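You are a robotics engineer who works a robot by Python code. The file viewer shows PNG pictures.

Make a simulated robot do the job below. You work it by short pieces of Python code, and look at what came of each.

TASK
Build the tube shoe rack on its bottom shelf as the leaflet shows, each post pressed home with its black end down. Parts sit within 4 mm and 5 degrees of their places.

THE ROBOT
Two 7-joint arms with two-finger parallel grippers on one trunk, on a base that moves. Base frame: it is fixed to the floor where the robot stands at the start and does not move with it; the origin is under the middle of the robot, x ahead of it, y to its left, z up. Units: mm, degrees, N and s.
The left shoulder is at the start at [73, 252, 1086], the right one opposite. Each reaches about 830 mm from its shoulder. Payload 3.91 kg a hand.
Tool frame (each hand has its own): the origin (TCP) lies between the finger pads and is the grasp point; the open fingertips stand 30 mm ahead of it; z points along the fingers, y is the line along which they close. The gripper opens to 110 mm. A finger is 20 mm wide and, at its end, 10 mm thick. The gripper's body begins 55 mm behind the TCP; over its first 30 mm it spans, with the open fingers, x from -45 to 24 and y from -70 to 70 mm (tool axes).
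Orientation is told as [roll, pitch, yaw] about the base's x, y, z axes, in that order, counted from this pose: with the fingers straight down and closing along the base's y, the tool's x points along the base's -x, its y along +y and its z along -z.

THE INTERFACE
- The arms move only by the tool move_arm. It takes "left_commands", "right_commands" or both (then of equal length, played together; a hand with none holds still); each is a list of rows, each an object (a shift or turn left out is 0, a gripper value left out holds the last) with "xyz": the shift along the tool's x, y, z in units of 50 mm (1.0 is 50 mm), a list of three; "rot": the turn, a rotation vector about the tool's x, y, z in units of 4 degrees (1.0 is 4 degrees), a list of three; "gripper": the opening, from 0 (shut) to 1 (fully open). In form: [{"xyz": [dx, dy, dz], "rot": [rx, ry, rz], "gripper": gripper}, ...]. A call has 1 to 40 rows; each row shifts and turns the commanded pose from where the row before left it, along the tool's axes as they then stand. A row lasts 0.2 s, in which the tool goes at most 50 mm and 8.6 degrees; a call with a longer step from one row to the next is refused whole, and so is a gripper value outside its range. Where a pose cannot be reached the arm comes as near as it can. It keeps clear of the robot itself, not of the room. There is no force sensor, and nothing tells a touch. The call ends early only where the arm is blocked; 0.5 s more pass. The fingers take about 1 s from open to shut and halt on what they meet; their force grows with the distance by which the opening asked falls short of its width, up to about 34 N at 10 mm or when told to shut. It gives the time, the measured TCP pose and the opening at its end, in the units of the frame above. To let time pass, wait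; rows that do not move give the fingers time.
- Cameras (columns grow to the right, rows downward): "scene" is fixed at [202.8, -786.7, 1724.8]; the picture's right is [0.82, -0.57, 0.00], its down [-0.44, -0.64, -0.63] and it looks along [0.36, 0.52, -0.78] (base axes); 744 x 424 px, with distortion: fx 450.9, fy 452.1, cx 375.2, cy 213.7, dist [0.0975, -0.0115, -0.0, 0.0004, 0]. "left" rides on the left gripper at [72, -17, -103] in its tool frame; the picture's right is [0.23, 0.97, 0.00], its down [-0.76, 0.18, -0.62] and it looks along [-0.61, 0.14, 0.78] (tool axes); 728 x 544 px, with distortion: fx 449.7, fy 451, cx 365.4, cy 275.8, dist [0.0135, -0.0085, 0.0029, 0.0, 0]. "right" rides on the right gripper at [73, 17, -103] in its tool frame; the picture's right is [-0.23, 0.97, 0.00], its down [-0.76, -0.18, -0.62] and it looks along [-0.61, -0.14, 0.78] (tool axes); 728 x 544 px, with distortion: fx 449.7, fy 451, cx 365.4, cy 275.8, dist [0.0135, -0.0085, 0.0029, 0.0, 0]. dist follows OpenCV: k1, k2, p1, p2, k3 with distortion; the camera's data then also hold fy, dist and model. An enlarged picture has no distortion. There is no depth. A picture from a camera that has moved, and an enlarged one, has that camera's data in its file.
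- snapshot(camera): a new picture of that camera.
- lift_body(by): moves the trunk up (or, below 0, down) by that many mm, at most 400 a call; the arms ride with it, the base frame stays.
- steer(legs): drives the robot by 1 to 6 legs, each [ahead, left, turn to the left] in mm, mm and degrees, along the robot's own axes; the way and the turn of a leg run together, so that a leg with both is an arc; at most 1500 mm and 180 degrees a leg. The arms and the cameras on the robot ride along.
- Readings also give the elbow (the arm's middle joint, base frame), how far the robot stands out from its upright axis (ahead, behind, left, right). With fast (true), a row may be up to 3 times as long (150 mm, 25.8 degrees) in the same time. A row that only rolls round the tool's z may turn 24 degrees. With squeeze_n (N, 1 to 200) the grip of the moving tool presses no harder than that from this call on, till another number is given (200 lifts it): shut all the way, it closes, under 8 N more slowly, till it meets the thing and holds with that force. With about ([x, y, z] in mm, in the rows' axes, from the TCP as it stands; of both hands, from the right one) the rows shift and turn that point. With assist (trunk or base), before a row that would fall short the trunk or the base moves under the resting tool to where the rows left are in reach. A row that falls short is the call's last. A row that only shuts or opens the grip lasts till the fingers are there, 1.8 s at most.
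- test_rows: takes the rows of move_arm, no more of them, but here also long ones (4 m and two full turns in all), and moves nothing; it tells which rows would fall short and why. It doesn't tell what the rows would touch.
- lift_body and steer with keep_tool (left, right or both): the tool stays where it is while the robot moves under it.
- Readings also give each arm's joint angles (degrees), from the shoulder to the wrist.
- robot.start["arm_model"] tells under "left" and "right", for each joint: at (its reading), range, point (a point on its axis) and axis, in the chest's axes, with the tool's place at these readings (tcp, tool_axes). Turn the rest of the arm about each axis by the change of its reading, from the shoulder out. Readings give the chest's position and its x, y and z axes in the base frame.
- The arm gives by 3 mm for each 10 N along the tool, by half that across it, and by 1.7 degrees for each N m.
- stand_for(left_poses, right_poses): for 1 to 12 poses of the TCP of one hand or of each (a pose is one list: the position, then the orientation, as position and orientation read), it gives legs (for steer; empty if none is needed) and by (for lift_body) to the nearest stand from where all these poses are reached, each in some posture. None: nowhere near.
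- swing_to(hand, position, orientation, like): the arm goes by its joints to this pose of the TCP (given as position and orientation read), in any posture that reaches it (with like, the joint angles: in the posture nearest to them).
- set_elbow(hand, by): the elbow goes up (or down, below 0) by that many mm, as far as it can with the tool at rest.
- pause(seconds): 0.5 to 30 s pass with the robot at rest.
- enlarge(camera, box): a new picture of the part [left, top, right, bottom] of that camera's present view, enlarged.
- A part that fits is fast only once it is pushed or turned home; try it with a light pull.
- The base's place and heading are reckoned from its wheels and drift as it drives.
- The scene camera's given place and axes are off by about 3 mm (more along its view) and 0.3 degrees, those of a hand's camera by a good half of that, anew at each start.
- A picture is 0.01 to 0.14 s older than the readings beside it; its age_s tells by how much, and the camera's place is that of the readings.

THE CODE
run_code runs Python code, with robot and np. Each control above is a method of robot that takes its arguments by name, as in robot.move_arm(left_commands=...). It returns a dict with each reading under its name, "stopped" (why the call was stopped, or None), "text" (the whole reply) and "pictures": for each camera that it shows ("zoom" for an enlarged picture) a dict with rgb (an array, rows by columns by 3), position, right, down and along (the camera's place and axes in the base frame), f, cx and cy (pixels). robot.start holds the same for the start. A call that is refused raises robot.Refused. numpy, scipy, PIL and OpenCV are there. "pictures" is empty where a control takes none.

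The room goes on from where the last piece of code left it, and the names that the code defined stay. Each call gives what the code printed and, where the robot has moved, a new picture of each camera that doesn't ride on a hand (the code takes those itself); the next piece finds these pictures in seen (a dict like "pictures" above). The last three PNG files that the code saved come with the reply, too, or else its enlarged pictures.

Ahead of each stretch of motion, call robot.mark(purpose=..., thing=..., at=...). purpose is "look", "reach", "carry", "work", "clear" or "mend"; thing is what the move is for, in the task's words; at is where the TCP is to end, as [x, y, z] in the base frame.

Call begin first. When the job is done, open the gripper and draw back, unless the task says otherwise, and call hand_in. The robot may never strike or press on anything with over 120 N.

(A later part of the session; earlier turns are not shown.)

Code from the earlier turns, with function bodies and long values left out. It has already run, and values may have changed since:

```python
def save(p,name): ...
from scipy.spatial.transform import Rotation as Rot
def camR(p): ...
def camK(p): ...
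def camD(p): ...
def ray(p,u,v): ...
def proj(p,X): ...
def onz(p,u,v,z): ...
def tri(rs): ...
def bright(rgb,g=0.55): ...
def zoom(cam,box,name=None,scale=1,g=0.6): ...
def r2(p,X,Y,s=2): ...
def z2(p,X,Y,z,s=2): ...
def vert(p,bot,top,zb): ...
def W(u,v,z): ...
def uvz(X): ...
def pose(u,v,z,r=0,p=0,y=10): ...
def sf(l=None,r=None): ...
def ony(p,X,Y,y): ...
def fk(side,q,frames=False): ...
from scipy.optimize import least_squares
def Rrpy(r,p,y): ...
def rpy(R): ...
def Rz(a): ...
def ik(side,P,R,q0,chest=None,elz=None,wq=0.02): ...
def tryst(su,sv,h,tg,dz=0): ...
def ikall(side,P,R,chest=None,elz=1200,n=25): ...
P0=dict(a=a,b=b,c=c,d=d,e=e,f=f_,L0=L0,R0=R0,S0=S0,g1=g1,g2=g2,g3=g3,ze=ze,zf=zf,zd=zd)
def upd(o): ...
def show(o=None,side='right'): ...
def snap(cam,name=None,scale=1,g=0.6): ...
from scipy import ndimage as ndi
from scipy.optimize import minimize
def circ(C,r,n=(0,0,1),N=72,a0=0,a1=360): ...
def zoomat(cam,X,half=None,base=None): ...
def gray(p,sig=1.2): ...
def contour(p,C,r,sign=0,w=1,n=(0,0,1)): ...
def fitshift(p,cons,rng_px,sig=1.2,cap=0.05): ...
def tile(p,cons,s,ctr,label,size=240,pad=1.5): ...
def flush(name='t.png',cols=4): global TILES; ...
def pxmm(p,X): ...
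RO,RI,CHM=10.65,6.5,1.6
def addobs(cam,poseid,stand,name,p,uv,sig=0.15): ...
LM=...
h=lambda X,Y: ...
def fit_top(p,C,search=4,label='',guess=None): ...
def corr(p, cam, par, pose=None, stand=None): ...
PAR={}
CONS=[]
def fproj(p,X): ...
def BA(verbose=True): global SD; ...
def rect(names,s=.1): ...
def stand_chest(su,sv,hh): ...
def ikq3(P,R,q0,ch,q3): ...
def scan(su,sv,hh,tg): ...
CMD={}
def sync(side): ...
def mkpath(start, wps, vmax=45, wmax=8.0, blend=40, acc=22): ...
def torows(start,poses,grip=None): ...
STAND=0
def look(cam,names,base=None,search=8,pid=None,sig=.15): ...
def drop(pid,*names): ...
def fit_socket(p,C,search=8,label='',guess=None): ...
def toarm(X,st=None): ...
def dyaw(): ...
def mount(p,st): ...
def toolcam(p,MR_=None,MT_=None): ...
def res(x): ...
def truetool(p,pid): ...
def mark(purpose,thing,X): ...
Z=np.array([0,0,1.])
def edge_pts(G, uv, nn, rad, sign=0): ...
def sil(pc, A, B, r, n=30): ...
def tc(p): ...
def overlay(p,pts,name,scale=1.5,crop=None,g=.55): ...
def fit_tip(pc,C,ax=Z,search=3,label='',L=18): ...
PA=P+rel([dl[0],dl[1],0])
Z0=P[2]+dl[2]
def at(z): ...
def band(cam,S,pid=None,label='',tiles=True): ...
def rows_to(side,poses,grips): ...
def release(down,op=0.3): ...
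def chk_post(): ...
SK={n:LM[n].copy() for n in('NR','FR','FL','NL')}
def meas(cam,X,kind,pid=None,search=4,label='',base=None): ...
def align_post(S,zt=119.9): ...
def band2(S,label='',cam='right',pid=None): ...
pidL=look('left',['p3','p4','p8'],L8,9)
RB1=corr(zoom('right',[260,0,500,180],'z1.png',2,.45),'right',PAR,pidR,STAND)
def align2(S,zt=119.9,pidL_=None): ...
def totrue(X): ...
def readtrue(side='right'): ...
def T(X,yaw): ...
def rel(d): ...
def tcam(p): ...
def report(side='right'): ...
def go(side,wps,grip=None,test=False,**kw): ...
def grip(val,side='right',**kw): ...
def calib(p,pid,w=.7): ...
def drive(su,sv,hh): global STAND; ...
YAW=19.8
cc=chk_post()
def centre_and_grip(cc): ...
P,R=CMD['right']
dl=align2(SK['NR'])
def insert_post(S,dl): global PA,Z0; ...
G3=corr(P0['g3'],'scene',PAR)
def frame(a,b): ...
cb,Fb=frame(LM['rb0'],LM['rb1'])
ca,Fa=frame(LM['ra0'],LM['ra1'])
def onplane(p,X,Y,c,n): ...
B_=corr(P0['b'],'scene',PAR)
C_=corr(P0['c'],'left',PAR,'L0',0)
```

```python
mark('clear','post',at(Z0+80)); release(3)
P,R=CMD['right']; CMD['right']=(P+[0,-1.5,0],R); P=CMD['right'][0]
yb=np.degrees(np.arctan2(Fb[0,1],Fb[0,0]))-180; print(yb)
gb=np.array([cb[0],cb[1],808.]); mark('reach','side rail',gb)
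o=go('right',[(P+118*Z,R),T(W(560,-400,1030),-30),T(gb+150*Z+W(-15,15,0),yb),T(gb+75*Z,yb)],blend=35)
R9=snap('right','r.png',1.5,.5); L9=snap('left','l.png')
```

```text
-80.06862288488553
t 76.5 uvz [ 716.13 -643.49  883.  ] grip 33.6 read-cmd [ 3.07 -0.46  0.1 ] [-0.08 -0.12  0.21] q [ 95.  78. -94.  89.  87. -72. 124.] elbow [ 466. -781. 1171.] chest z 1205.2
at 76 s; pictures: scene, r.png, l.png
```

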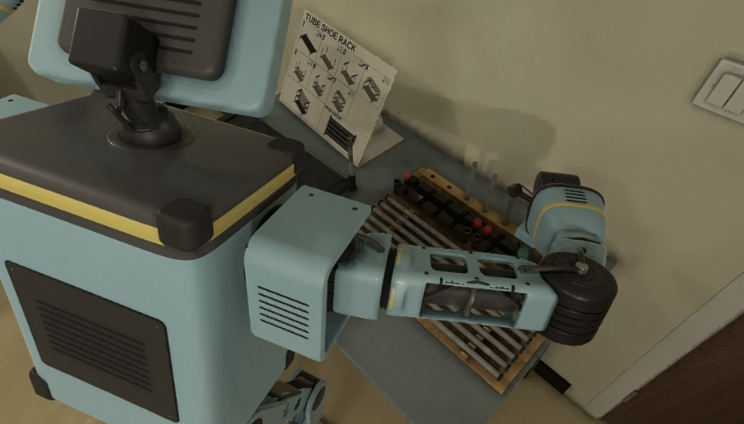

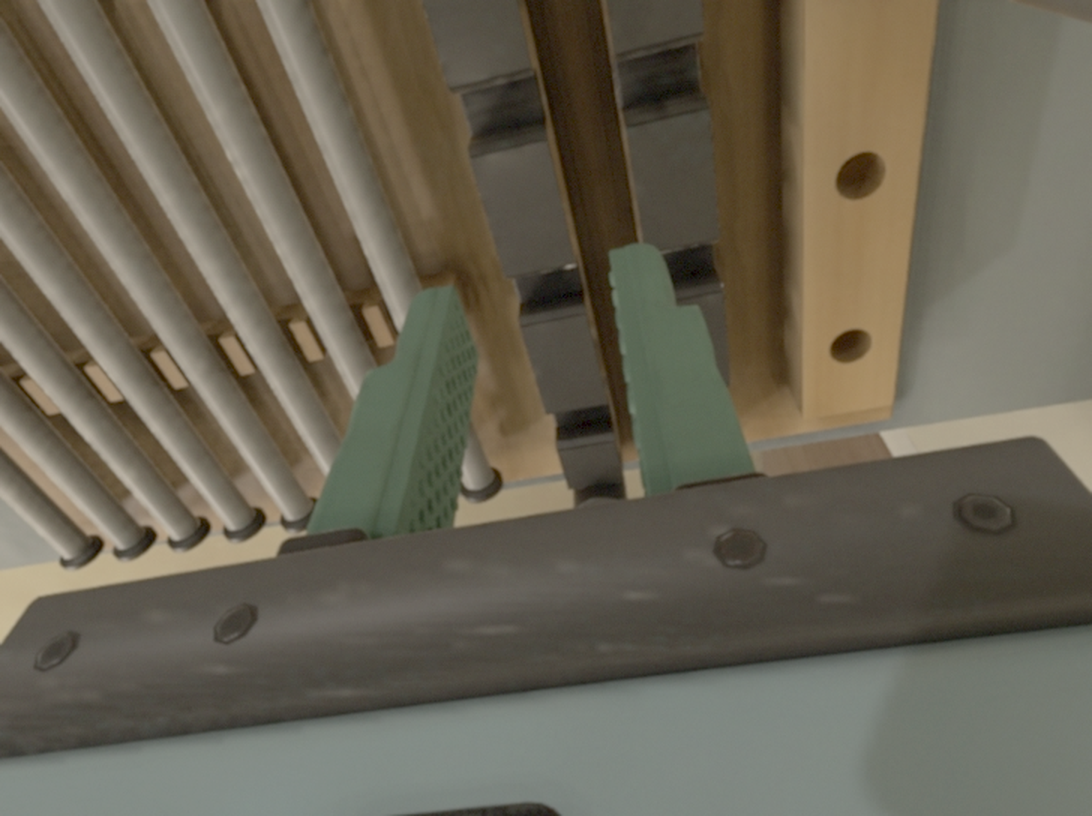

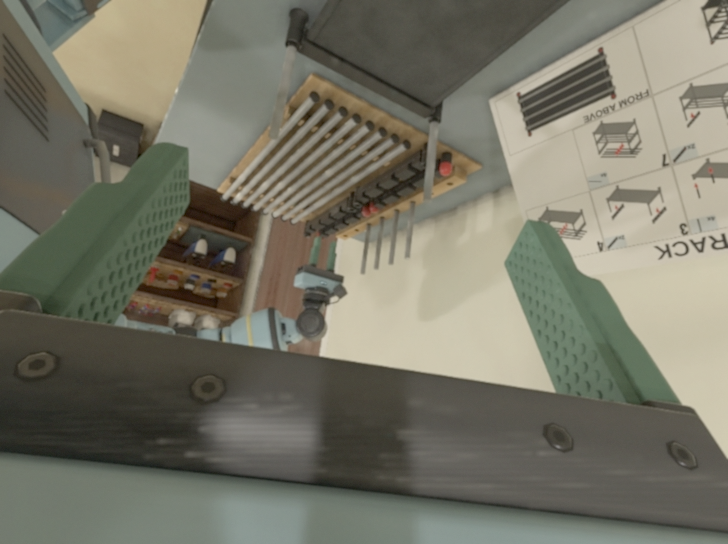

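```python
HW=10.8;ZT=-7.2;SW=6.4
def seg(a,b,n=8): return np.linspace(np.array(a,float),np.array(b,float),n)
def rail_edges(xmin,xmax,sides=(-1,1)):
    E=[]
    for x0,x1 in[(-109,-90),(-72,-36),(-18,18),(36,72),(90,109)]:
        x0=max(x0,xmin);x1=min(x1,xmax)
        if x1-x0>4:
            for s_ in sides: E.append((seg([x0,s_*HW,ZT],[x1,s_*HW,ZT],max(4,int((x1-x0)/2))),'side'))
    for xs in(-81,-27,27,81):
        if xmin<xs-6 and xs+6<xmax:
            for s_ in(-1,1): E.append((seg([xs+s_*SW,-9,ZT-2.0],[xs+s_*SW,9,ZT-2.0],10),'slot'))
    return E
def fit_model(pc,E,c,F,free=(0,1,5),rng=(4,4),cap=.03,sig=1.2,label='',name=None,scale=1.3,mask=None):
    G=gray(pc,sig);gy,gx=np.gradient(G)
    def pts(x):
        full=np.zeros(6);full[list(free)]=x; Rr=F.T@Rot.from_rotvec(np.radians(full[3:])).as_matrix(); cc=c+F.T@full[:3]
        return [proj(pc,cc+e[0]@Rr.T) for e in E],cc,Rr.T
    Hh,Ww=G.shape
    def sc(x):
        tot=0
        for uv in pts(x)[0]:
            t=uv[-1]-uv[0];t/=np.linalg.norm(t); q=uv.T[::-1]
            g=ndi.map_coordinates(gx,q,order=1)*t[1]-ndi.map_coordinates(gy,q,order=1)*t[0]
            if mask is not None: g=g*ndi.map_coordinates(mask,q,order=0)
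            tot+=abs(np.sum(np.tanh(g/cap)))
        return -tot
    x=np.zeros(len(free))
    for it in range(2):
        for k in(1,0):
            if k<len(rng) and rng[k]>0:
                vs=np.arange(-rng[k],rng[k]+.01,.15); x[k]=vs[np.argmin([sc(np.r_[x[:k],v,x[k+1:]]) for v in vs])]
    s=minimize(sc,x,method='Nelder-Mead',options=dict(xatol=.005,fatol=1e-3,initial_simplex=np.vstack([x,x+.2*np.eye(len(x))])))
    uv,cc,FF=pts(s.x); print(label,'fit',s.x,'score',round(-s.fun/sum(len(e[0]) for e in E),2))
    if name: overlay(pc,uv,name,scale,g=.45)
    return cc,FF,s.x
def notgreen(p):
    r=p['rgb'].astype(float); m=(r[...,1]>r[...,0]*1.13+2)&(r[...,1]>r[...,2]*1.08); m=ndi.binary_opening(m,iterations=2); return (~ndi.binary_dilation(m,iterations=5)).astype(float)
p=zoom('right',[200,0,560,270]); pc=tcam(p)[0]
cc_,FF,x_=fit_model(pc,rail_edges(-40,60),cb,Fb,name='z1.png',scale=1.6,mask=notgreen(p))
```

```text
fit [ 3.96  4.12 -0.01] score 0.78
at 76 s; pictures: z1.png
```

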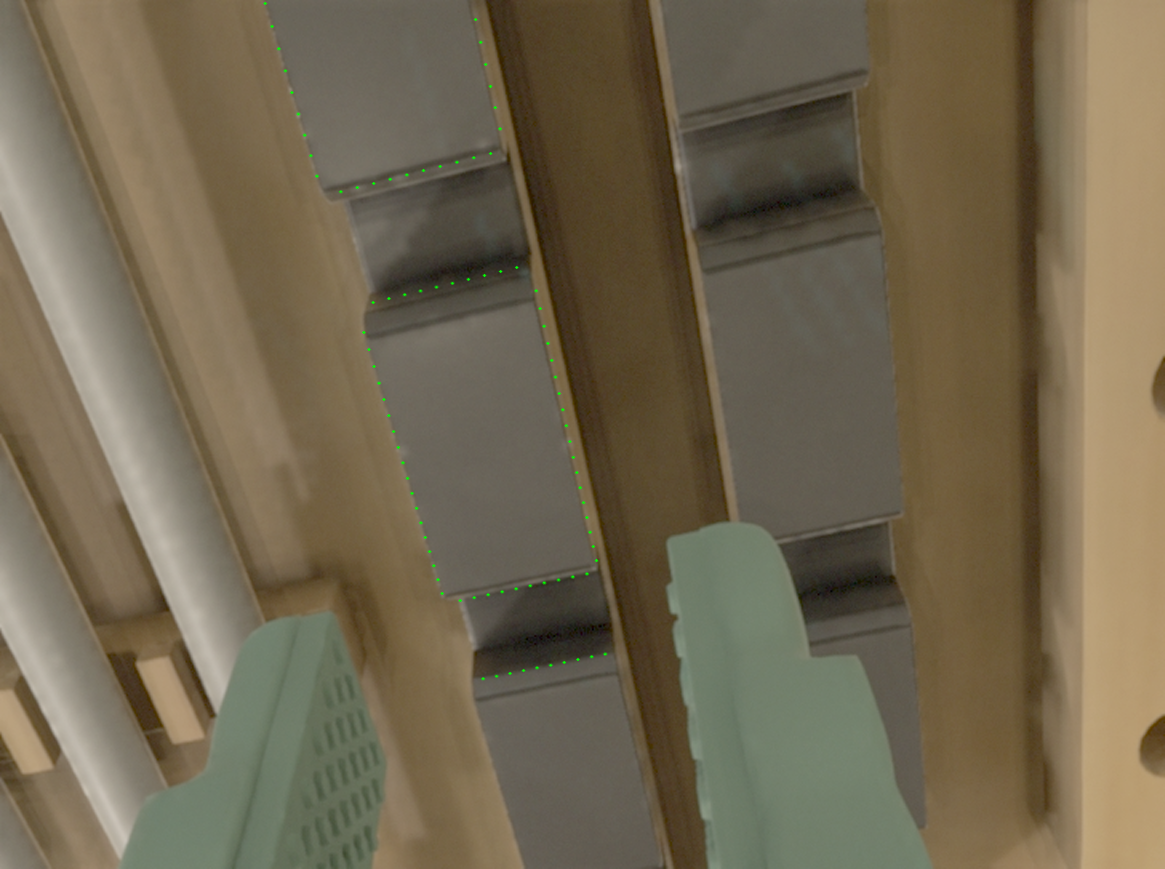

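```python
pr=corr(p,'right',PAR,None,STAND); print('reported cam - cmd cam (uvz)',uvz(pr['position']-pc['position']),np.degrees(Rot.from_matrix(camR(pr).T@camR(pc)).as_rotvec()))
_=fit_model(pr,rail_edges(-40,60),cb,Fb,mask=notgreen(p),label='reported')
_=fit_model(pr,rail_edges(-40,60),cb,Fb,free=(0,1,2,5),mask=notgreen(p),label='reported, z free')
def fit_hole(pc,C,r=7.0,search=7,label=''):
    cons=[contour(pc,C,r,1,1)]; s,q=fitshift(pc,cons,search*pxmm(pc,C)); c0=proj(pc,C)[0]; tile(pc,cons,s,c0+s,f'{label} {q:.2f}'); return c0+s
for n in('p7','p8'):
    X=LM[n]-133*Z; rs=[]
    for cam in('right','scene'):
        base=snap(cam); q=zoomat(cam,X,base=corr(base,cam,PAR,None,STAND)); qc=corr(q,cam,PAR,None,STAND); uv=fit_hole(qc,X,label=n+cam); print(n,cam,uvz(onz(qc,*uv,X[2])-X))
flush()
```

```text
reported cam - cmd cam (uvz) [ 3.89 -2.36  3.22] [-0.   -0.21  0.17]
reported fit [ 0.73 -0.18  0.13] score 0.76
reported, z free fit [ 1.06 -0.31  0.82  0.18] score 0.78
p7 right [-1.19  0.21  0.  ]
p7 scene [ 7.06 -0.89  0.  ]
p8 right [-1.25  1.29  0.  ]
p8 scene [ 5.08 -4.14  0.  ]
at 76 s; pictures: t.png
```

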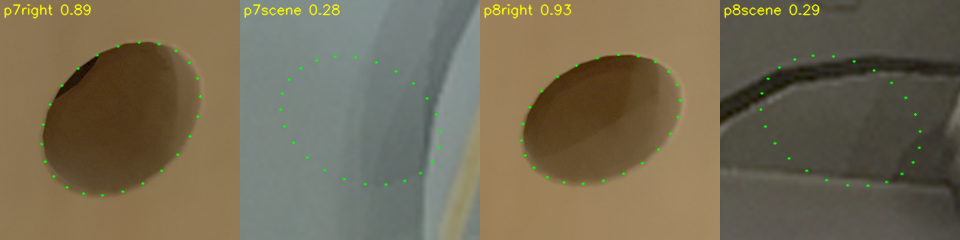

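```python
def resync(w=.6,quiet=False):
    b=snap('right'); P,R=truetool(b,None); rv=Rot.from_matrix(R@CMD['right'][1].T).as_rotvec()
    if not quiet: print('resync',uvz(P-CMD['right'][0]),np.degrees(rv))
    CMD['right']=(P,Rot.from_rotvec(w*rv).as_matrix()@CMD['right'][1])
def shiftcmd(d): P,R=CMD['right']; CMD['right']=(P+d,R)
resync(); pc=tcam(p)[0]
cc_,FF,x_=fit_model(pc,rail_edges(-40,60),cb,Fb,mask=notgreen(p)); shiftcmd(cb-cc_)
o=go('right',[T(gb+42*Z,yb),T(gb,yb)],vmax=18,acc=10,blend=15)
p=zoom('right',[200,0,560,340]); pc=tcam(p)[0]
cc_,FF,x_=fit_model(pc,rail_edges(-45,55),cb,Fb,name='z1.png',scale=1.5,mask=notgreen(p))
```

```text
resync [ 4.48 -2.48  3.2 ] [-0.   -0.21  0.17]
 fit [ 0.76 -0.07  0.05] score 0.76
t 78.3 uvz [ 716.13 -643.49  808.  ] grip 33.6 read-cmd [-4.32  1.59 -5.  ] [-0.08 -0.12  0.31] q [  90.   73. -100.   84.   87.  -60.  124.] elbow [ 480. -766. 1147.] chest z 1203.2
 fit [-3.26 -3.02 -0.21] score 0.66
at 78 s; pictures: scene, z1.png
```

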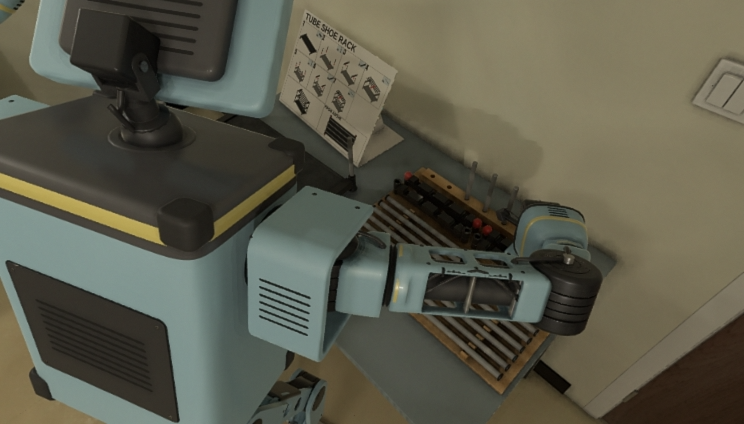

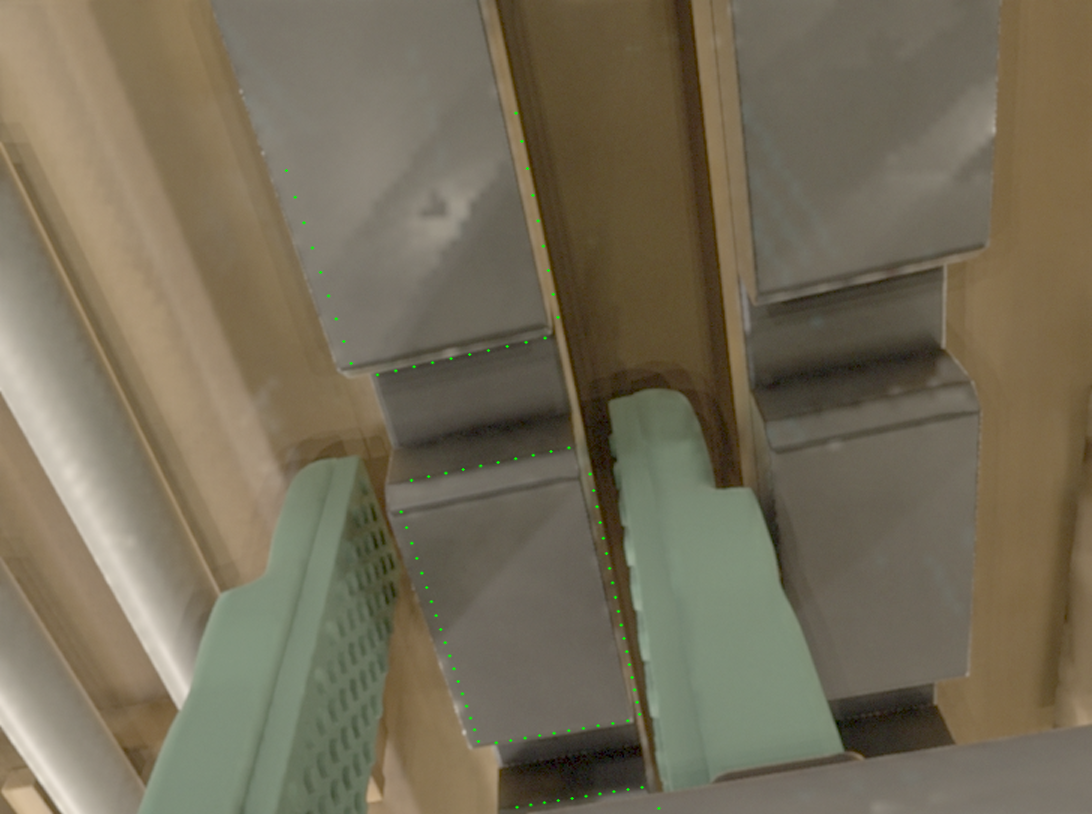

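```python
resync(); pc=tcam(p)[0]
cc_,FF,x_=fit_model(pc,rail_edges(-30,75),cb,Fb,free=(0,1,2,5),name='z1.png',scale=1.5,mask=notgreen(p))
P,R=CMD['right']; print('rail centre in tool',R.T@(cc_-P),'axis',R.T@FF[0])
```

```text
resync [-2.75  2.58 -2.75] [-0.19 -0.12  0.19]
 fit [ 0.93 -0.47  0.73 -0.46] score 0.65
rail centre in tool [-1.67  3.23 -7.95] axis [ 1.    0.01 -0.  ]
at 78 s; pictures: z1.png
```

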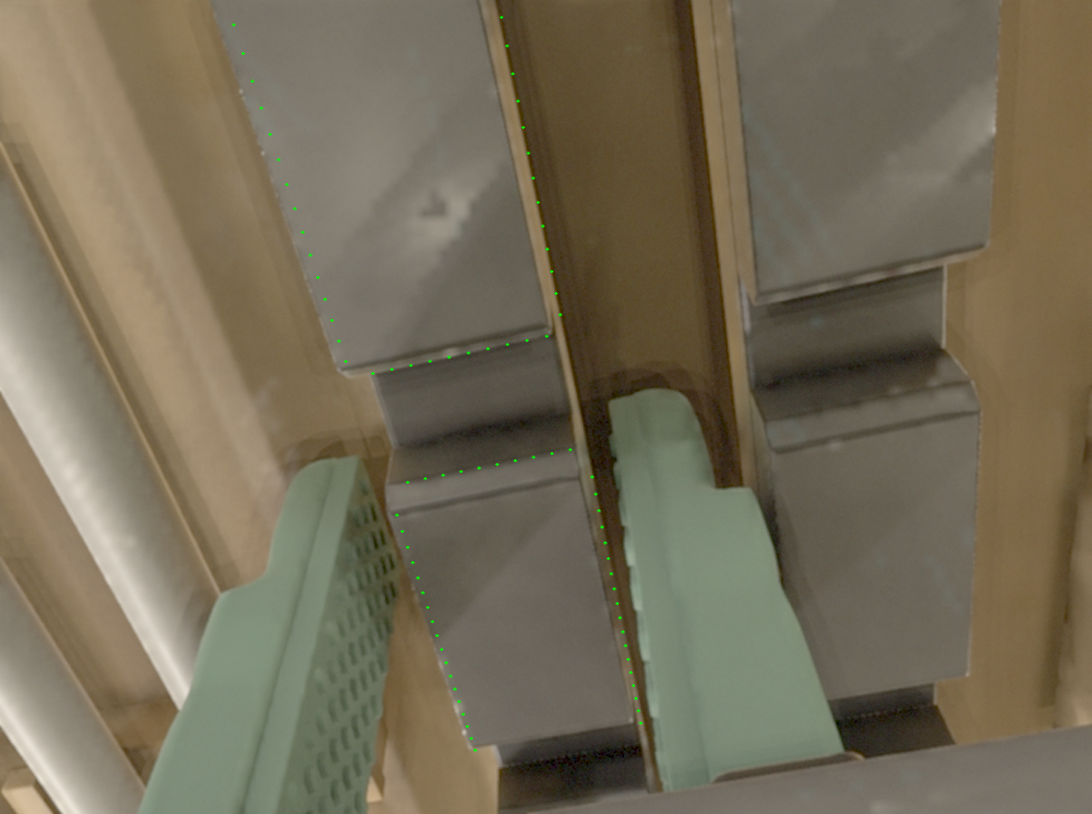

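```python
def rail_edges2(xmin,xmax):
    E=rail_edges(xmin,xmax); E.append((seg([xmin,-HW,-32.4],[xmax,-HW,-32.4],30),'bottom')); return E
cc_,FF,x_=fit_model(pc,rail_edges2(-30,75),cb,Fb,free=(0,1,5),mask=notgreen(p))
P,R=CMD['right']; d_=R.T@(cc_-P); print('rail centre in tool',d_)
Pn=np.array([cc_[0],cc_[1],807.5]); Rn=Rrpy(0,0,yb)
rows_to('right',[(Pn,Rn),(Pn,Rn)],[.3,0]); report()
resync(); p=zoom('right',[200,0,560,340]); pc=tcam(p)[0]
cc_,FF,x_=fit_model(pc,rail_edges2(-30,75),cb,Fb,free=(0,1,5),name='z1.png',scale=1.5,mask=notgreen(p))
P,R=CMD['right']; print('rail centre in tool',R.T@(cc_-P),'axis',np.array2string(R.T@FF[0],precision=4))
```

```text
fit [ 0.43  0.83 -0.23] score 0.73
rail centre in tool [-2.16  1.93 -7.22]
t 79.2 uvz [ 715.31 -643.06  807.5 ] grip 21.6 read-cmd [-0.94 -0.11 -1.9 ] [ 0.15  0.33 -0.39] q [ 90.  73. -99.  83.  88. -61. 124.] elbow [ 480. -766. 1147.] chest z 1203.4
resync [-0.04  0.48  0.99] [ 0.19  0.18 -0.44]
 fit [0.09 0.93 0.1 ] score 0.55
rail centre in tool [-0.82 -0.06 -3.99] axis [ 1.     -0.0063  0.0022]
at 79 s; pictures: scene, z1.png
```

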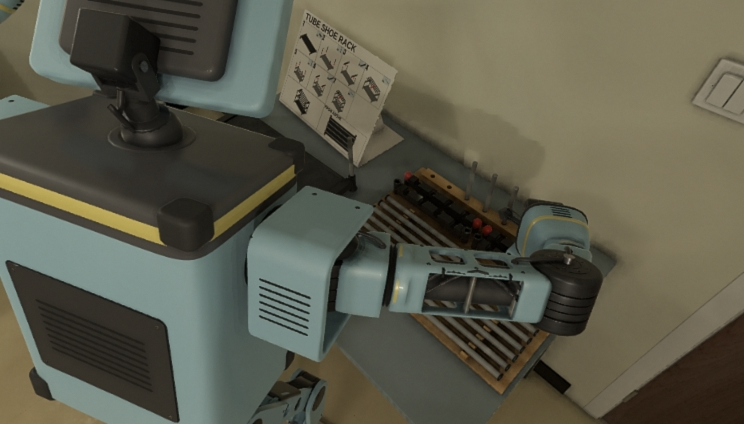

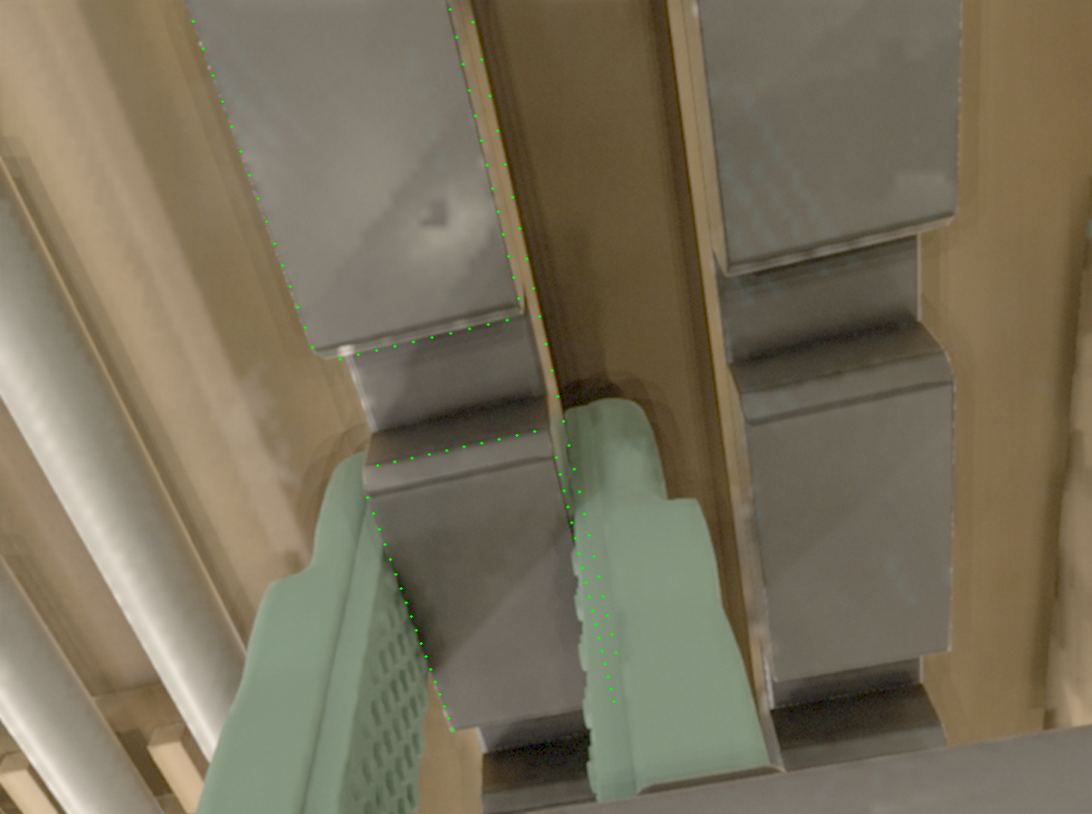

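```python
RP=6.25
HR=(R.T@(cc_-P),)
def relocate_left(names,search=4):
    pid=look('left',names,None,search); return pid
pidL=relocate_left(['p3','p4','p6','ra0']); 
LM['TFR']=SK['FR']+140*Z+[1.5,0,0]; LM['TNR']=SK['NR']+140*Z+[1.5,0,0]
look('left',['TFR','TNR'],None,4,pid=pidL); look('scene',['TFR'],None,4)
CONS.append(lambda lm:[(lm['TFR'][2]-lm['NR'][2]-140)/.3,(lm['TNR'][2]-lm['TFR'][2])/.15,(np.linalg.norm(lm['TNR']-lm['TFR'])-240)/.5])
flush(); BA(); print(PAR[('pose',pidL)])
print(LM['TFR']-SK['FR'],LM['TNR']-SK['NR'],np.linalg.norm(LM['TFR']-LM['TNR']),SD[('lm','TNR')])
```

```text
chi2 94.7 dof 157 bad [('S', 'p3', array([ 0.12, -0.55]))]
('cam', 'scene') [-0.15  0.13  0.3   2.69  0.41 -0.39] [0.04 0.05 0.05 1.2  1.17 0.84]
('cam', 'left') [-0.08  0.04  0.1   0.94 -2.33  0.31] [0.04 0.05 0.04 0.7  0.85 0.63]
('cam', 'right') [ 0.03 -0.02  0.03  1.15  0.76 -1.91] [0.08 0.07 0.06 0.77 0.85 0.79]
('stand', 1) [-1.75 -0.22 -0.41] [0.67 0.74 0.07]
('stand', 2) [-0.02  0.68 -0.38] [0.66 0.84 0.07]
[ 0.   -0.04  0.02 -0.04 -0.28  0.13]
[  1.23  -0.58 140.54] [  0.79  -0.14 140.53] 240.36347527729274 [0.75 0.91 0.87]
at 79 s; pictures: t.png
```

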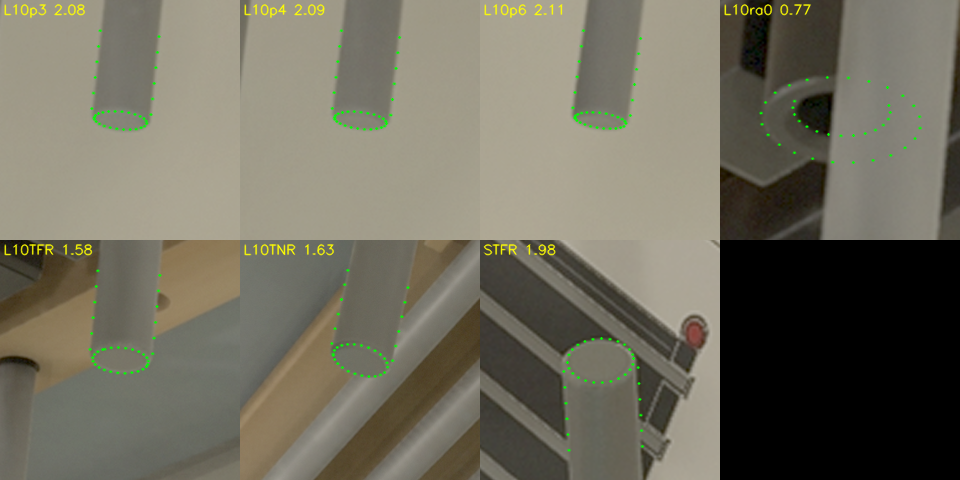

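```python
drop(pidL,'ra0'); BA(False)
def railpose(N,F,gap,hr):
    # tool pose that holds the rail's lower mouths 'gap' above the post tops N (near) and F (far)
    yaw=np.degrees(np.arctan2(*(F-N)[1::-1])); R=Rrpy(0,0,yaw); c=(N+F)/2+(gap+44)*Z; return c-R@hr,R
def settle(poses,n=1):
    # slow last approach: split the last step and rest one row
    return poses+[poses[-1]]*n
def go(side,wps,grip=None,test=False,rest=1,**kw):
    poses=settle(mkpath(CMD[side],wps,**kw),rest)
    if test: print(len(poses),robot.test_rows(**{side+'_commands':torows(CMD[side],poses,grip)})['text']); return
    o=rows_to(side,poses,grip); report(side); return o
hr=np.array([-.8,0,-4.0]); P,R=CMD['right']
hv=railpose(LM['TNR'],LM['TFR'],18,hr); print(uvz(hv[0]),rpy(hv[1]))
mark('carry','side rail',hv[0]-38*Z)
o=go('right',[(P+60*Z,R),T(W(660,-590,950),yb+12),T(W(545,-330,1045),-12),(hv[0]+35*Z,hv[1]),hv],blend=30,vmax=40,wmax=7.5,acc=12)
resync(); R10=snap('right','r.png',1,.5);L10=snap('left','l.png',1.5)
```

```text
[ 519.75 -152.76 1008.27] [ 0.    0.   12.04]
t 84.0 uvz [ 519.75 -152.76 1008.27] grip 21.6 read-cmd [-1.91 -0.94 -3.17] [-0.12  0.08  0.3 ] q [109.  16. -89. 100.  89. -91. 105.] elbow [ 582. -454. 1191.] chest z 1203.2
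resync [-1.94 -1.32 -1.76] [-0.14  0.13  0.32]
at 84 s; pictures: scene, r.png, l.png
```

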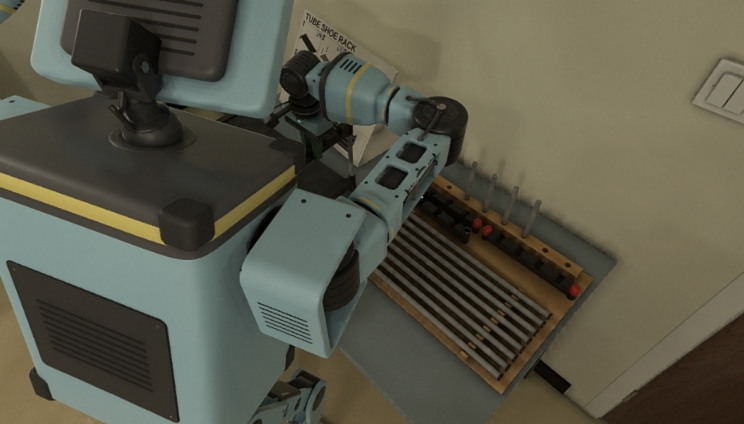

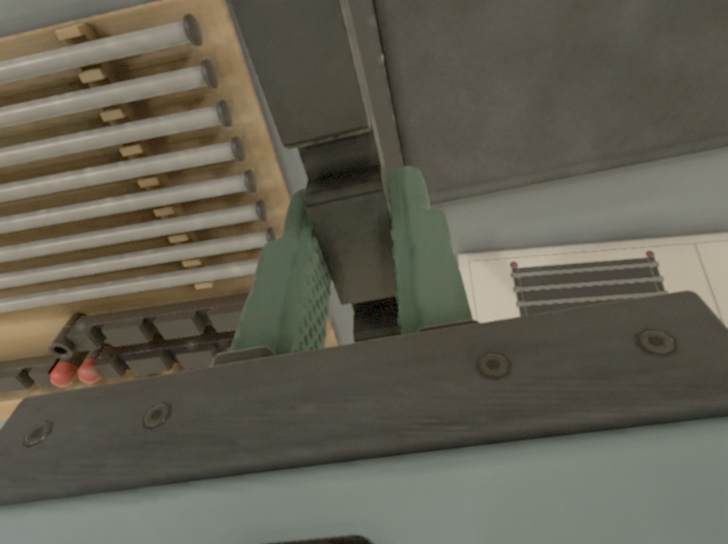

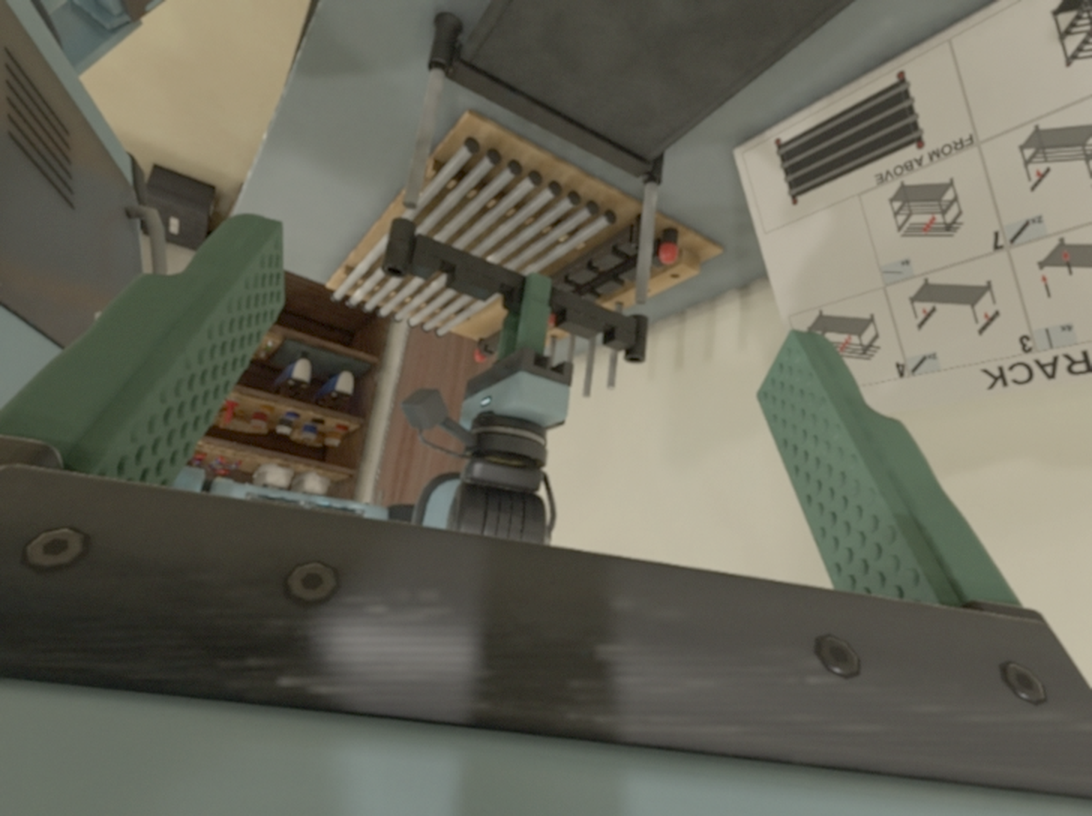

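```python
def fit_bottom(pc,C,r=RO,search=4,label='',L=11):
    C=np.array(C,float); cons=[(uv,nn,0,.5) for uv,nn in sil(pc,C+1.5*Z,C+L*Z,r,12)]
    w=pc['position']-C; w[2]=0; w/=np.linalg.norm(w)
    uv,nn,_,_=contour(pc,C+.3*Z,r-.15); m=circ(C,r)[1]@w>.15; cons.append((uv[m],nn[m],0,1.0))
    c0=proj(pc,C)[0]; s,q=fitshift(pc,cons,search*pxmm(pc,C),cap=.04); tile(pc,cons,s,c0+s,f'{label} {q:.2f}',pad=1.3); return c0+s,q
def rail_obs(N,F,hr,views,mouth=True):
    P,R=CMD['right']; c=P+R@hr; out=[]
    for cam,end in views:
        Tp=N if end=='N' else F; sg=1 if end=='N' else -1; top=c+R@[120*sg,0,0]; pid=pidL if cam=='left' else None
        base=snap(cam); p=zoomat(cam,top-38*Z,base=corr(base,cam,PAR,pid,STAND)); pc=corr(p,cam,PAR,pid,STAND)
        ut=fit_top(pc,Tp,3,cam+end+' post'); o_,d_=ray(pc,*ut); e_=Tp-o_; pc['position']=pc['position']+e_-d_*(e_@d_)
        print(cam,end,'post off',np.round(e_-d_*(e_@d_),1))
        ub,q=fit_bottom(pc,top-44*Z,label=cam+end+' low'); out.append((pc,ub,np.array([120*sg,0,44.]),.2,cam+end+'b'))
        if mouth: out.append((pc,fit_socket(pc,top,4,cam+end+' up'),np.array([120*sg,0,0.]),.25,cam+end+'m'))
    return out
def rail_solve(N,F,hr,obs,skip=()):
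    P,R=CMD['right']; c=P+R@hr; obs=[o for o in obs if o[4] not in skip]
    def pose(x): return c+x[:3],Rot.from_rotvec(np.radians(x[3:])).as_matrix()@R
    def res(x):
        cc,RR=pose(x); r=list(x/[1.2,1.2,1.0,.25,.25,.3])
        for pc,uv,loc,sg,_ in obs:
            X=cc+RR@loc; r+=list((fproj(pc,X)-uv)/pxmm(pc,X)/sg)
        return r
    s=least_squares(res,np.zeros(6)); cc,RR=pose(s.x); sd=np.sqrt(np.diag(np.linalg.inv(s.jac.T@s.jac)))
    print('rail vs expected',s.x,'sd',sd,'res',np.round(s.fun[6:],1))
    print('near end - post',uvz(cc+RR@[120,0,44]-N),'far end - post',uvz(cc+RR@[-120,0,44]-F))
    return cc,RR
N_,F_=LM['TNR'].copy(),LM['TFR'].copy()
ob=rail_obs(N_,F_,hr,[('left','N'),('left','F'),('scene','F')]); flush(cols=3)
cc_,RR=rail_solve(N_,F_,hr,ob)
```

```text
left N post off [-0.1  0.2 -0.4]
left F post off [ 0.1 -0.2  0.5]
scene F post off [ 0.8 -0.3  0.2]
rail vs expected [-0.29  2.69  2.08  0.62  0.66 -0.83] sd [0.15 0.31 0.2  0.2  0.09 0.15] res [ -1.6  -1.3   1.4   3.6  -2.7  -5.1  -2.7  -3.9  14.  -14.8 -13.    9.3]
near end - post [-2.04  3.24 19.6 ] far end - post [-2.4   0.56 17.04]
at 84 s; pictures: t.png
```

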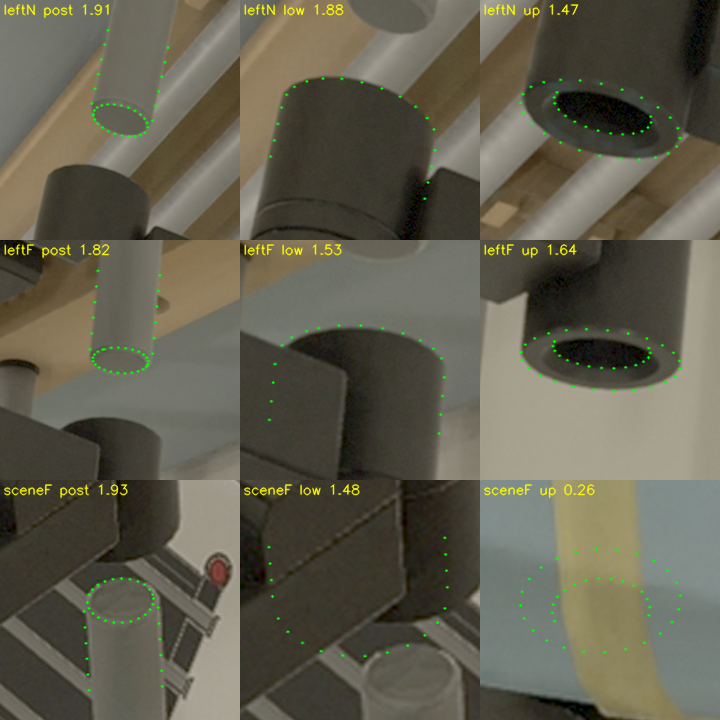

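```python
cc_,RR=rail_solve(N_,F_,hr,ob,skip=('sceneFb','sceneFm'))
pc=ob[4][0]; C=cc_+RR@[-120,0,44]
pts=[contour(pc,C,RO)[0][::2],contour(pc,F_,RP-.7)[0][::3]]+[s_[0][::3] for s_ in sil(pc,C,C+30*Z,RO)]+[proj(pc,cc_+seg([-109,-HW,32.4],[-60,-HW,32.4],20)@RR.T)]
u,v=proj(pc,C)[0]*4; overlay(pc,pts,'z1.png',4,crop=[max(0,int(u-400)),max(0,int(v-300)),int(u+300),int(v+300)],g=.45)
```

```text
rail vs expected [ 0.9   0.74  0.96  0.04 -0.27  0.16] sd [0.38 0.63 0.39 0.22 0.11 0.17] res [-0.6 -0.6  1.   0.9  0.3  0.5 -0.7 -1. ]
near end - post [-0.54 -1.53 16.81] far end - post [-1.01 -0.08 17.57]
at 84 s; pictures: z1.png
```

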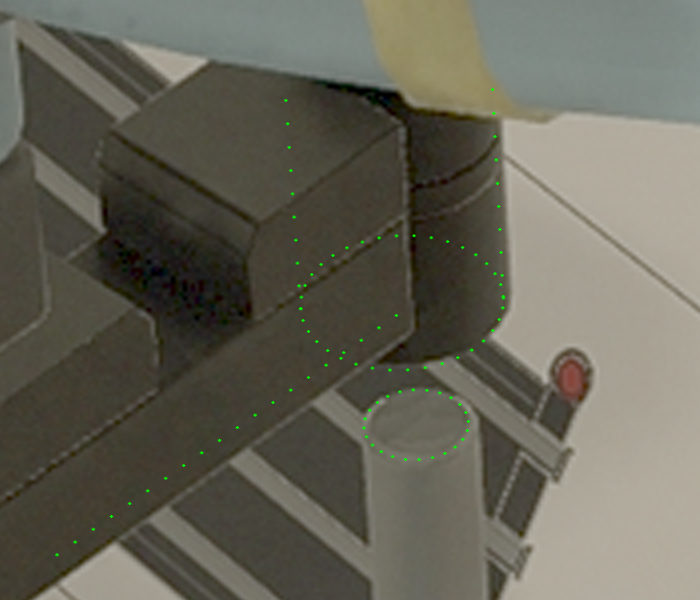

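```python
def rail_target(N,F,cc,RR):
    # returns a function: tool pose for a given gap
    P,R=CMD['right']; h_=R.T@(cc-P); Rrel=R.T@RR
    yaw=np.degrees(np.arctan2(*(F-N)[1::-1])); Rw=Rrpy(0,0,yaw)@Rrel.T
    return lambda gap:((N+F)/2+(gap+44)*Z-Rw@h_,Rw)
tg=rail_target(N_,F_,cc_,RR); mark('work','side rail',tg(-20)[0])
rows_to('right',[tg(g_) for g_ in(12,7,3,-1,-5,-8,-8)],None); report()
def ends(N,F,dz,names='NF',cam='left'):
    for e_,Tp in(('N',N),('F',F)):
        if e_ not in names: continue
        pid=pidL if cam=='left' else None
        base=snap(cam); p=zoomat(cam,Tp+(dz+15)*Z,base=corr(base,cam,PAR,pid,STAND)); pc=corr(p,cam,PAR,pid,STAND)
        ub,q=fit_bottom(pc,Tp+dz*Z,search=9,label=e_); o_,d_=ray(pc,*ub); X,er=tri([(o_,d_),(Tp,Z)]); print(e_,'rail mouth below post top',round(Tp[2]-X[2],1),'side err',round(2*er[0],1))
ends(N_,F_,-8); flush()
```

```text
t 85.4 uvz [ 518.71 -153.31  981.32] grip 21.6 read-cmd [ 0.52  0.28 -2.12] [0.23 0.28 0.16] q [108.  16. -92. 100.  88. -88. 104.] elbow [ 578. -452. 1183.] chest z 1203.3
N rail mouth below post top 6.7 side err 0.1
F rail mouth below post top 9.0 side err 0.5
at 85 s; pictures: scene, t.png
```

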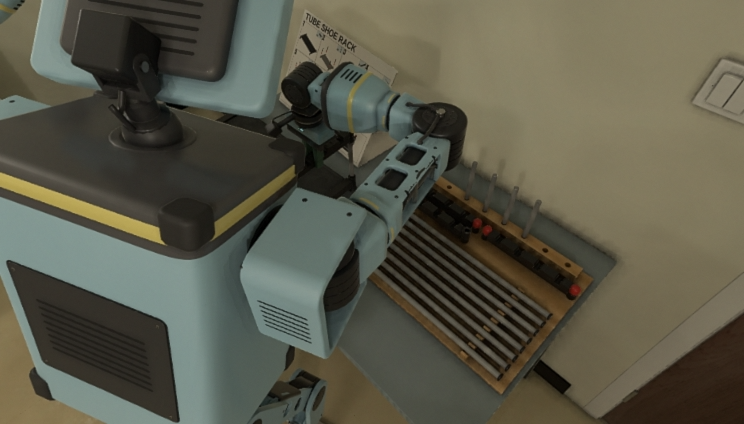

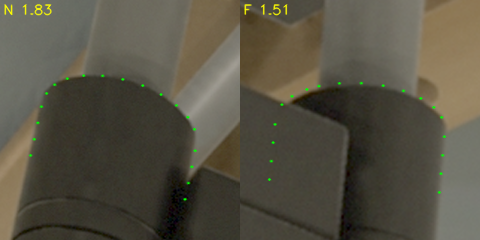

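```python
rows_to('right',[tg(g_) for g_ in(-15,-21,-26,-30)],None); report(); ends(N_,F_,-20); flush()
```

```text
t 86.6 uvz [ 518.71 -153.31  959.32] grip 21.6 read-cmd [-0.18  0.48  7.78] [0.47 0.12 0.16] q [106.  16. -92. 100.  86. -87. 104.] elbow [ 581. -453. 1172.] chest z 1203.1
N rail mouth below post top 19.3 side err 0.1
F rail mouth below post top 19.9 side err 0.5
at 87 s; pictures: scene, t.png
```

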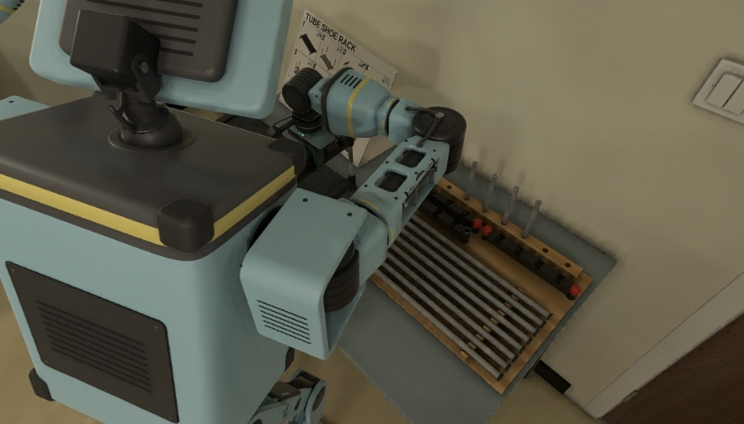

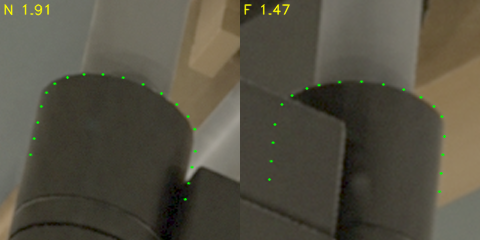

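```python
def rimz(S,label=''):
    # apparent height of an occupied shelf socket in the left camera
    base=snap('left'); p=zoomat('left',S+3*Z,base=corr(base,'left',PAR,pidL,STAND)); pc=corr(p,'left',PAR,pidL,STAND)
    w=pc['position']-S; w[2]=0; w/=np.linalg.norm(w); m=circ(S,1)[1]@w>-.35; cons=[]
    for r,sg,wt in((RO,0,.7),(8.1,1,1.)):
        uv,nn,_,_=contour(pc,S,r); cons.append((uv[m],nn[m],sg,wt))
    s,q=fitshift(pc,cons,6*pxmm(pc,S)); X,er=tri([ray(pc,*(proj(pc,S)[0]+s)),(S,Z)]); print(label,'socket height',round(X[2]-S[2],1),'side',round(2*er[0],1),'q',round(q,2)); return X[2]-S[2]
rimz(SK['NR'],'N');rimz(SK['FR'],'F')
rows_to('right',[tg(g_) for g_ in(-23,-16)],None); report(); ends(N_,F_,-17); TILES=[]
rimz(SK['NR'],'N');rimz(SK['FR'],'F')
```

```text
N socket height 2.4 side 0.3 q 1.52
F socket height 1.8 side 0.1 q 1.62
t 87.3 uvz [ 518.71 -153.31  973.32] grip 21.6 read-cmd [-0.18  0.38 -2.22] [0.25 0.18 0.16] q [107.  16. -92. 100.  86. -88. 105.] elbow [ 581. -455. 1174.] chest z 1202.1
N rail mouth below post top 14.9 side err 0.1
F rail mouth below post top 16.3 side err 0.8
N socket height 2.3 side 0.5 q 1.53
F socket height 2.0 side 0.1 q 1.63
at 87 s; pictures: scene, 327_zoom.png, 329_zoom.png, 331_zoom.png
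```

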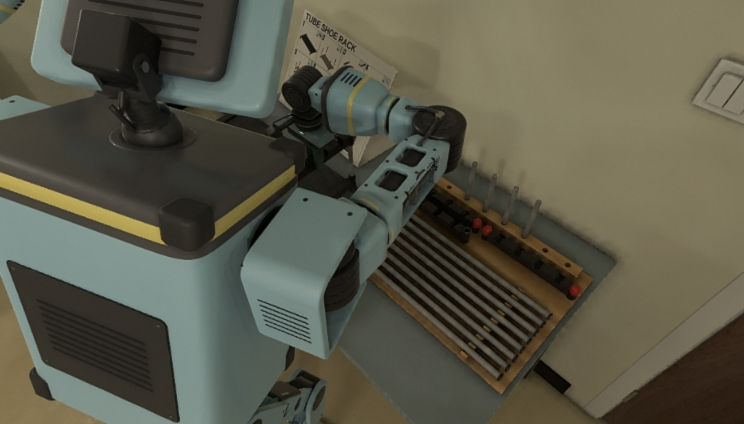

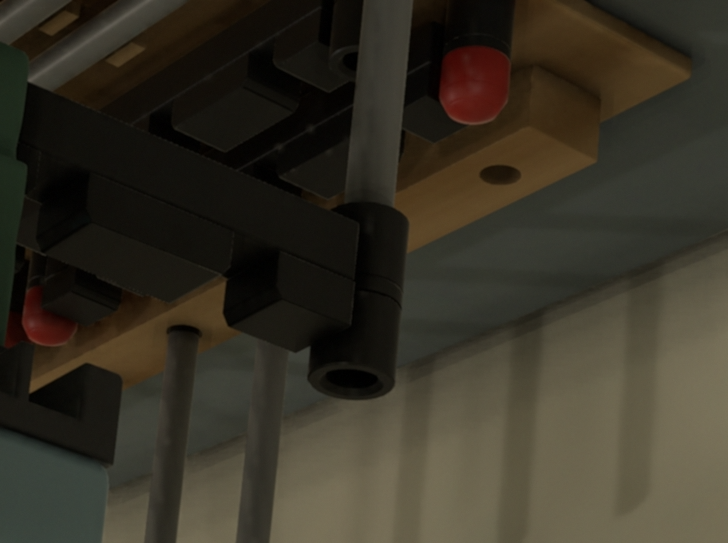

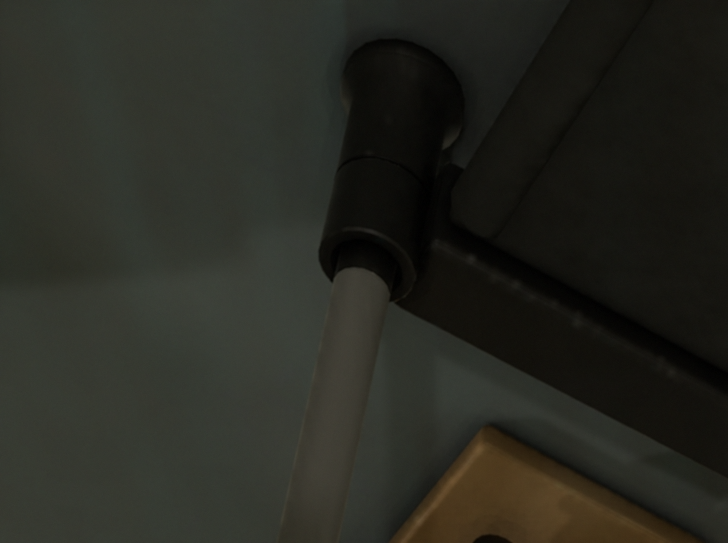

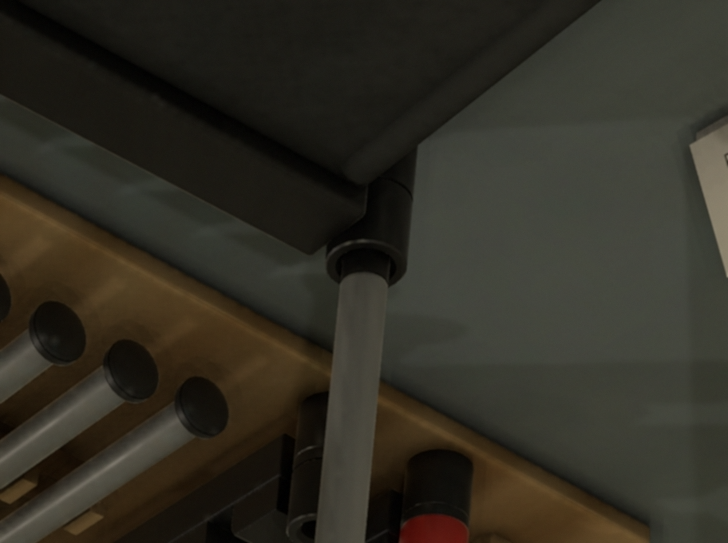

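```python
rows_to('right',[tg(g_) for g_ in(-22,-28,-31)],None); ends(N_,F_,-20); TILES=[]
mark('clear','side rail',tg(50)[0])
rows_to('right',[tg(-25),tg(-20.5),tg(-20.5)],[0,0,.3]); 
P,R=CMD['right']; ya=np.degrees(np.arctan2(Fa[0,1],Fa[0,0]))-180
ga=np.array([ca[0],ca[1],807.5]); mark('reach','side rail',ga)
o=go('right',[(P+65*Z,R),T(W(660,-340,1010),ya+15),T(ga+130*Z+W(-8,0,0),ya),T(ga+55*Z,ya)],blend=30,vmax=40,wmax=7.5,acc=12)
resync(); p=zoom('right',[200,0,560,270]); pc=tcam(p)[0]
cc_,FF,x_=fit_model(pc,rail_edges2(-40,60),ca,Fa,name='z1.png',scale=1.3,mask=notgreen(p)); snap('left','l.png')
```

```text
N rail mouth below post top 19.6 side err 0.9
F rail mouth below post top 20.8 side err 2.0
t 93.6 uvz [ 714.19 -373.43  862.5 ] grip 33.7 read-cmd [ 0.61 -0.76 -2.4 ] [ 0.06  0.21 -0.23] q [ 96.  45. -94.  86.  81. -76. 155.] elbow [ 564. -626. 1134.] chest z 1204.8
resync [ 0.14 -0.22  0.67] [ 0.23  0.12 -0.25]
 fit [0.87 1.38 0.14] score 0.78
at 94 s; pictures: scene, z1.png, l.png
```

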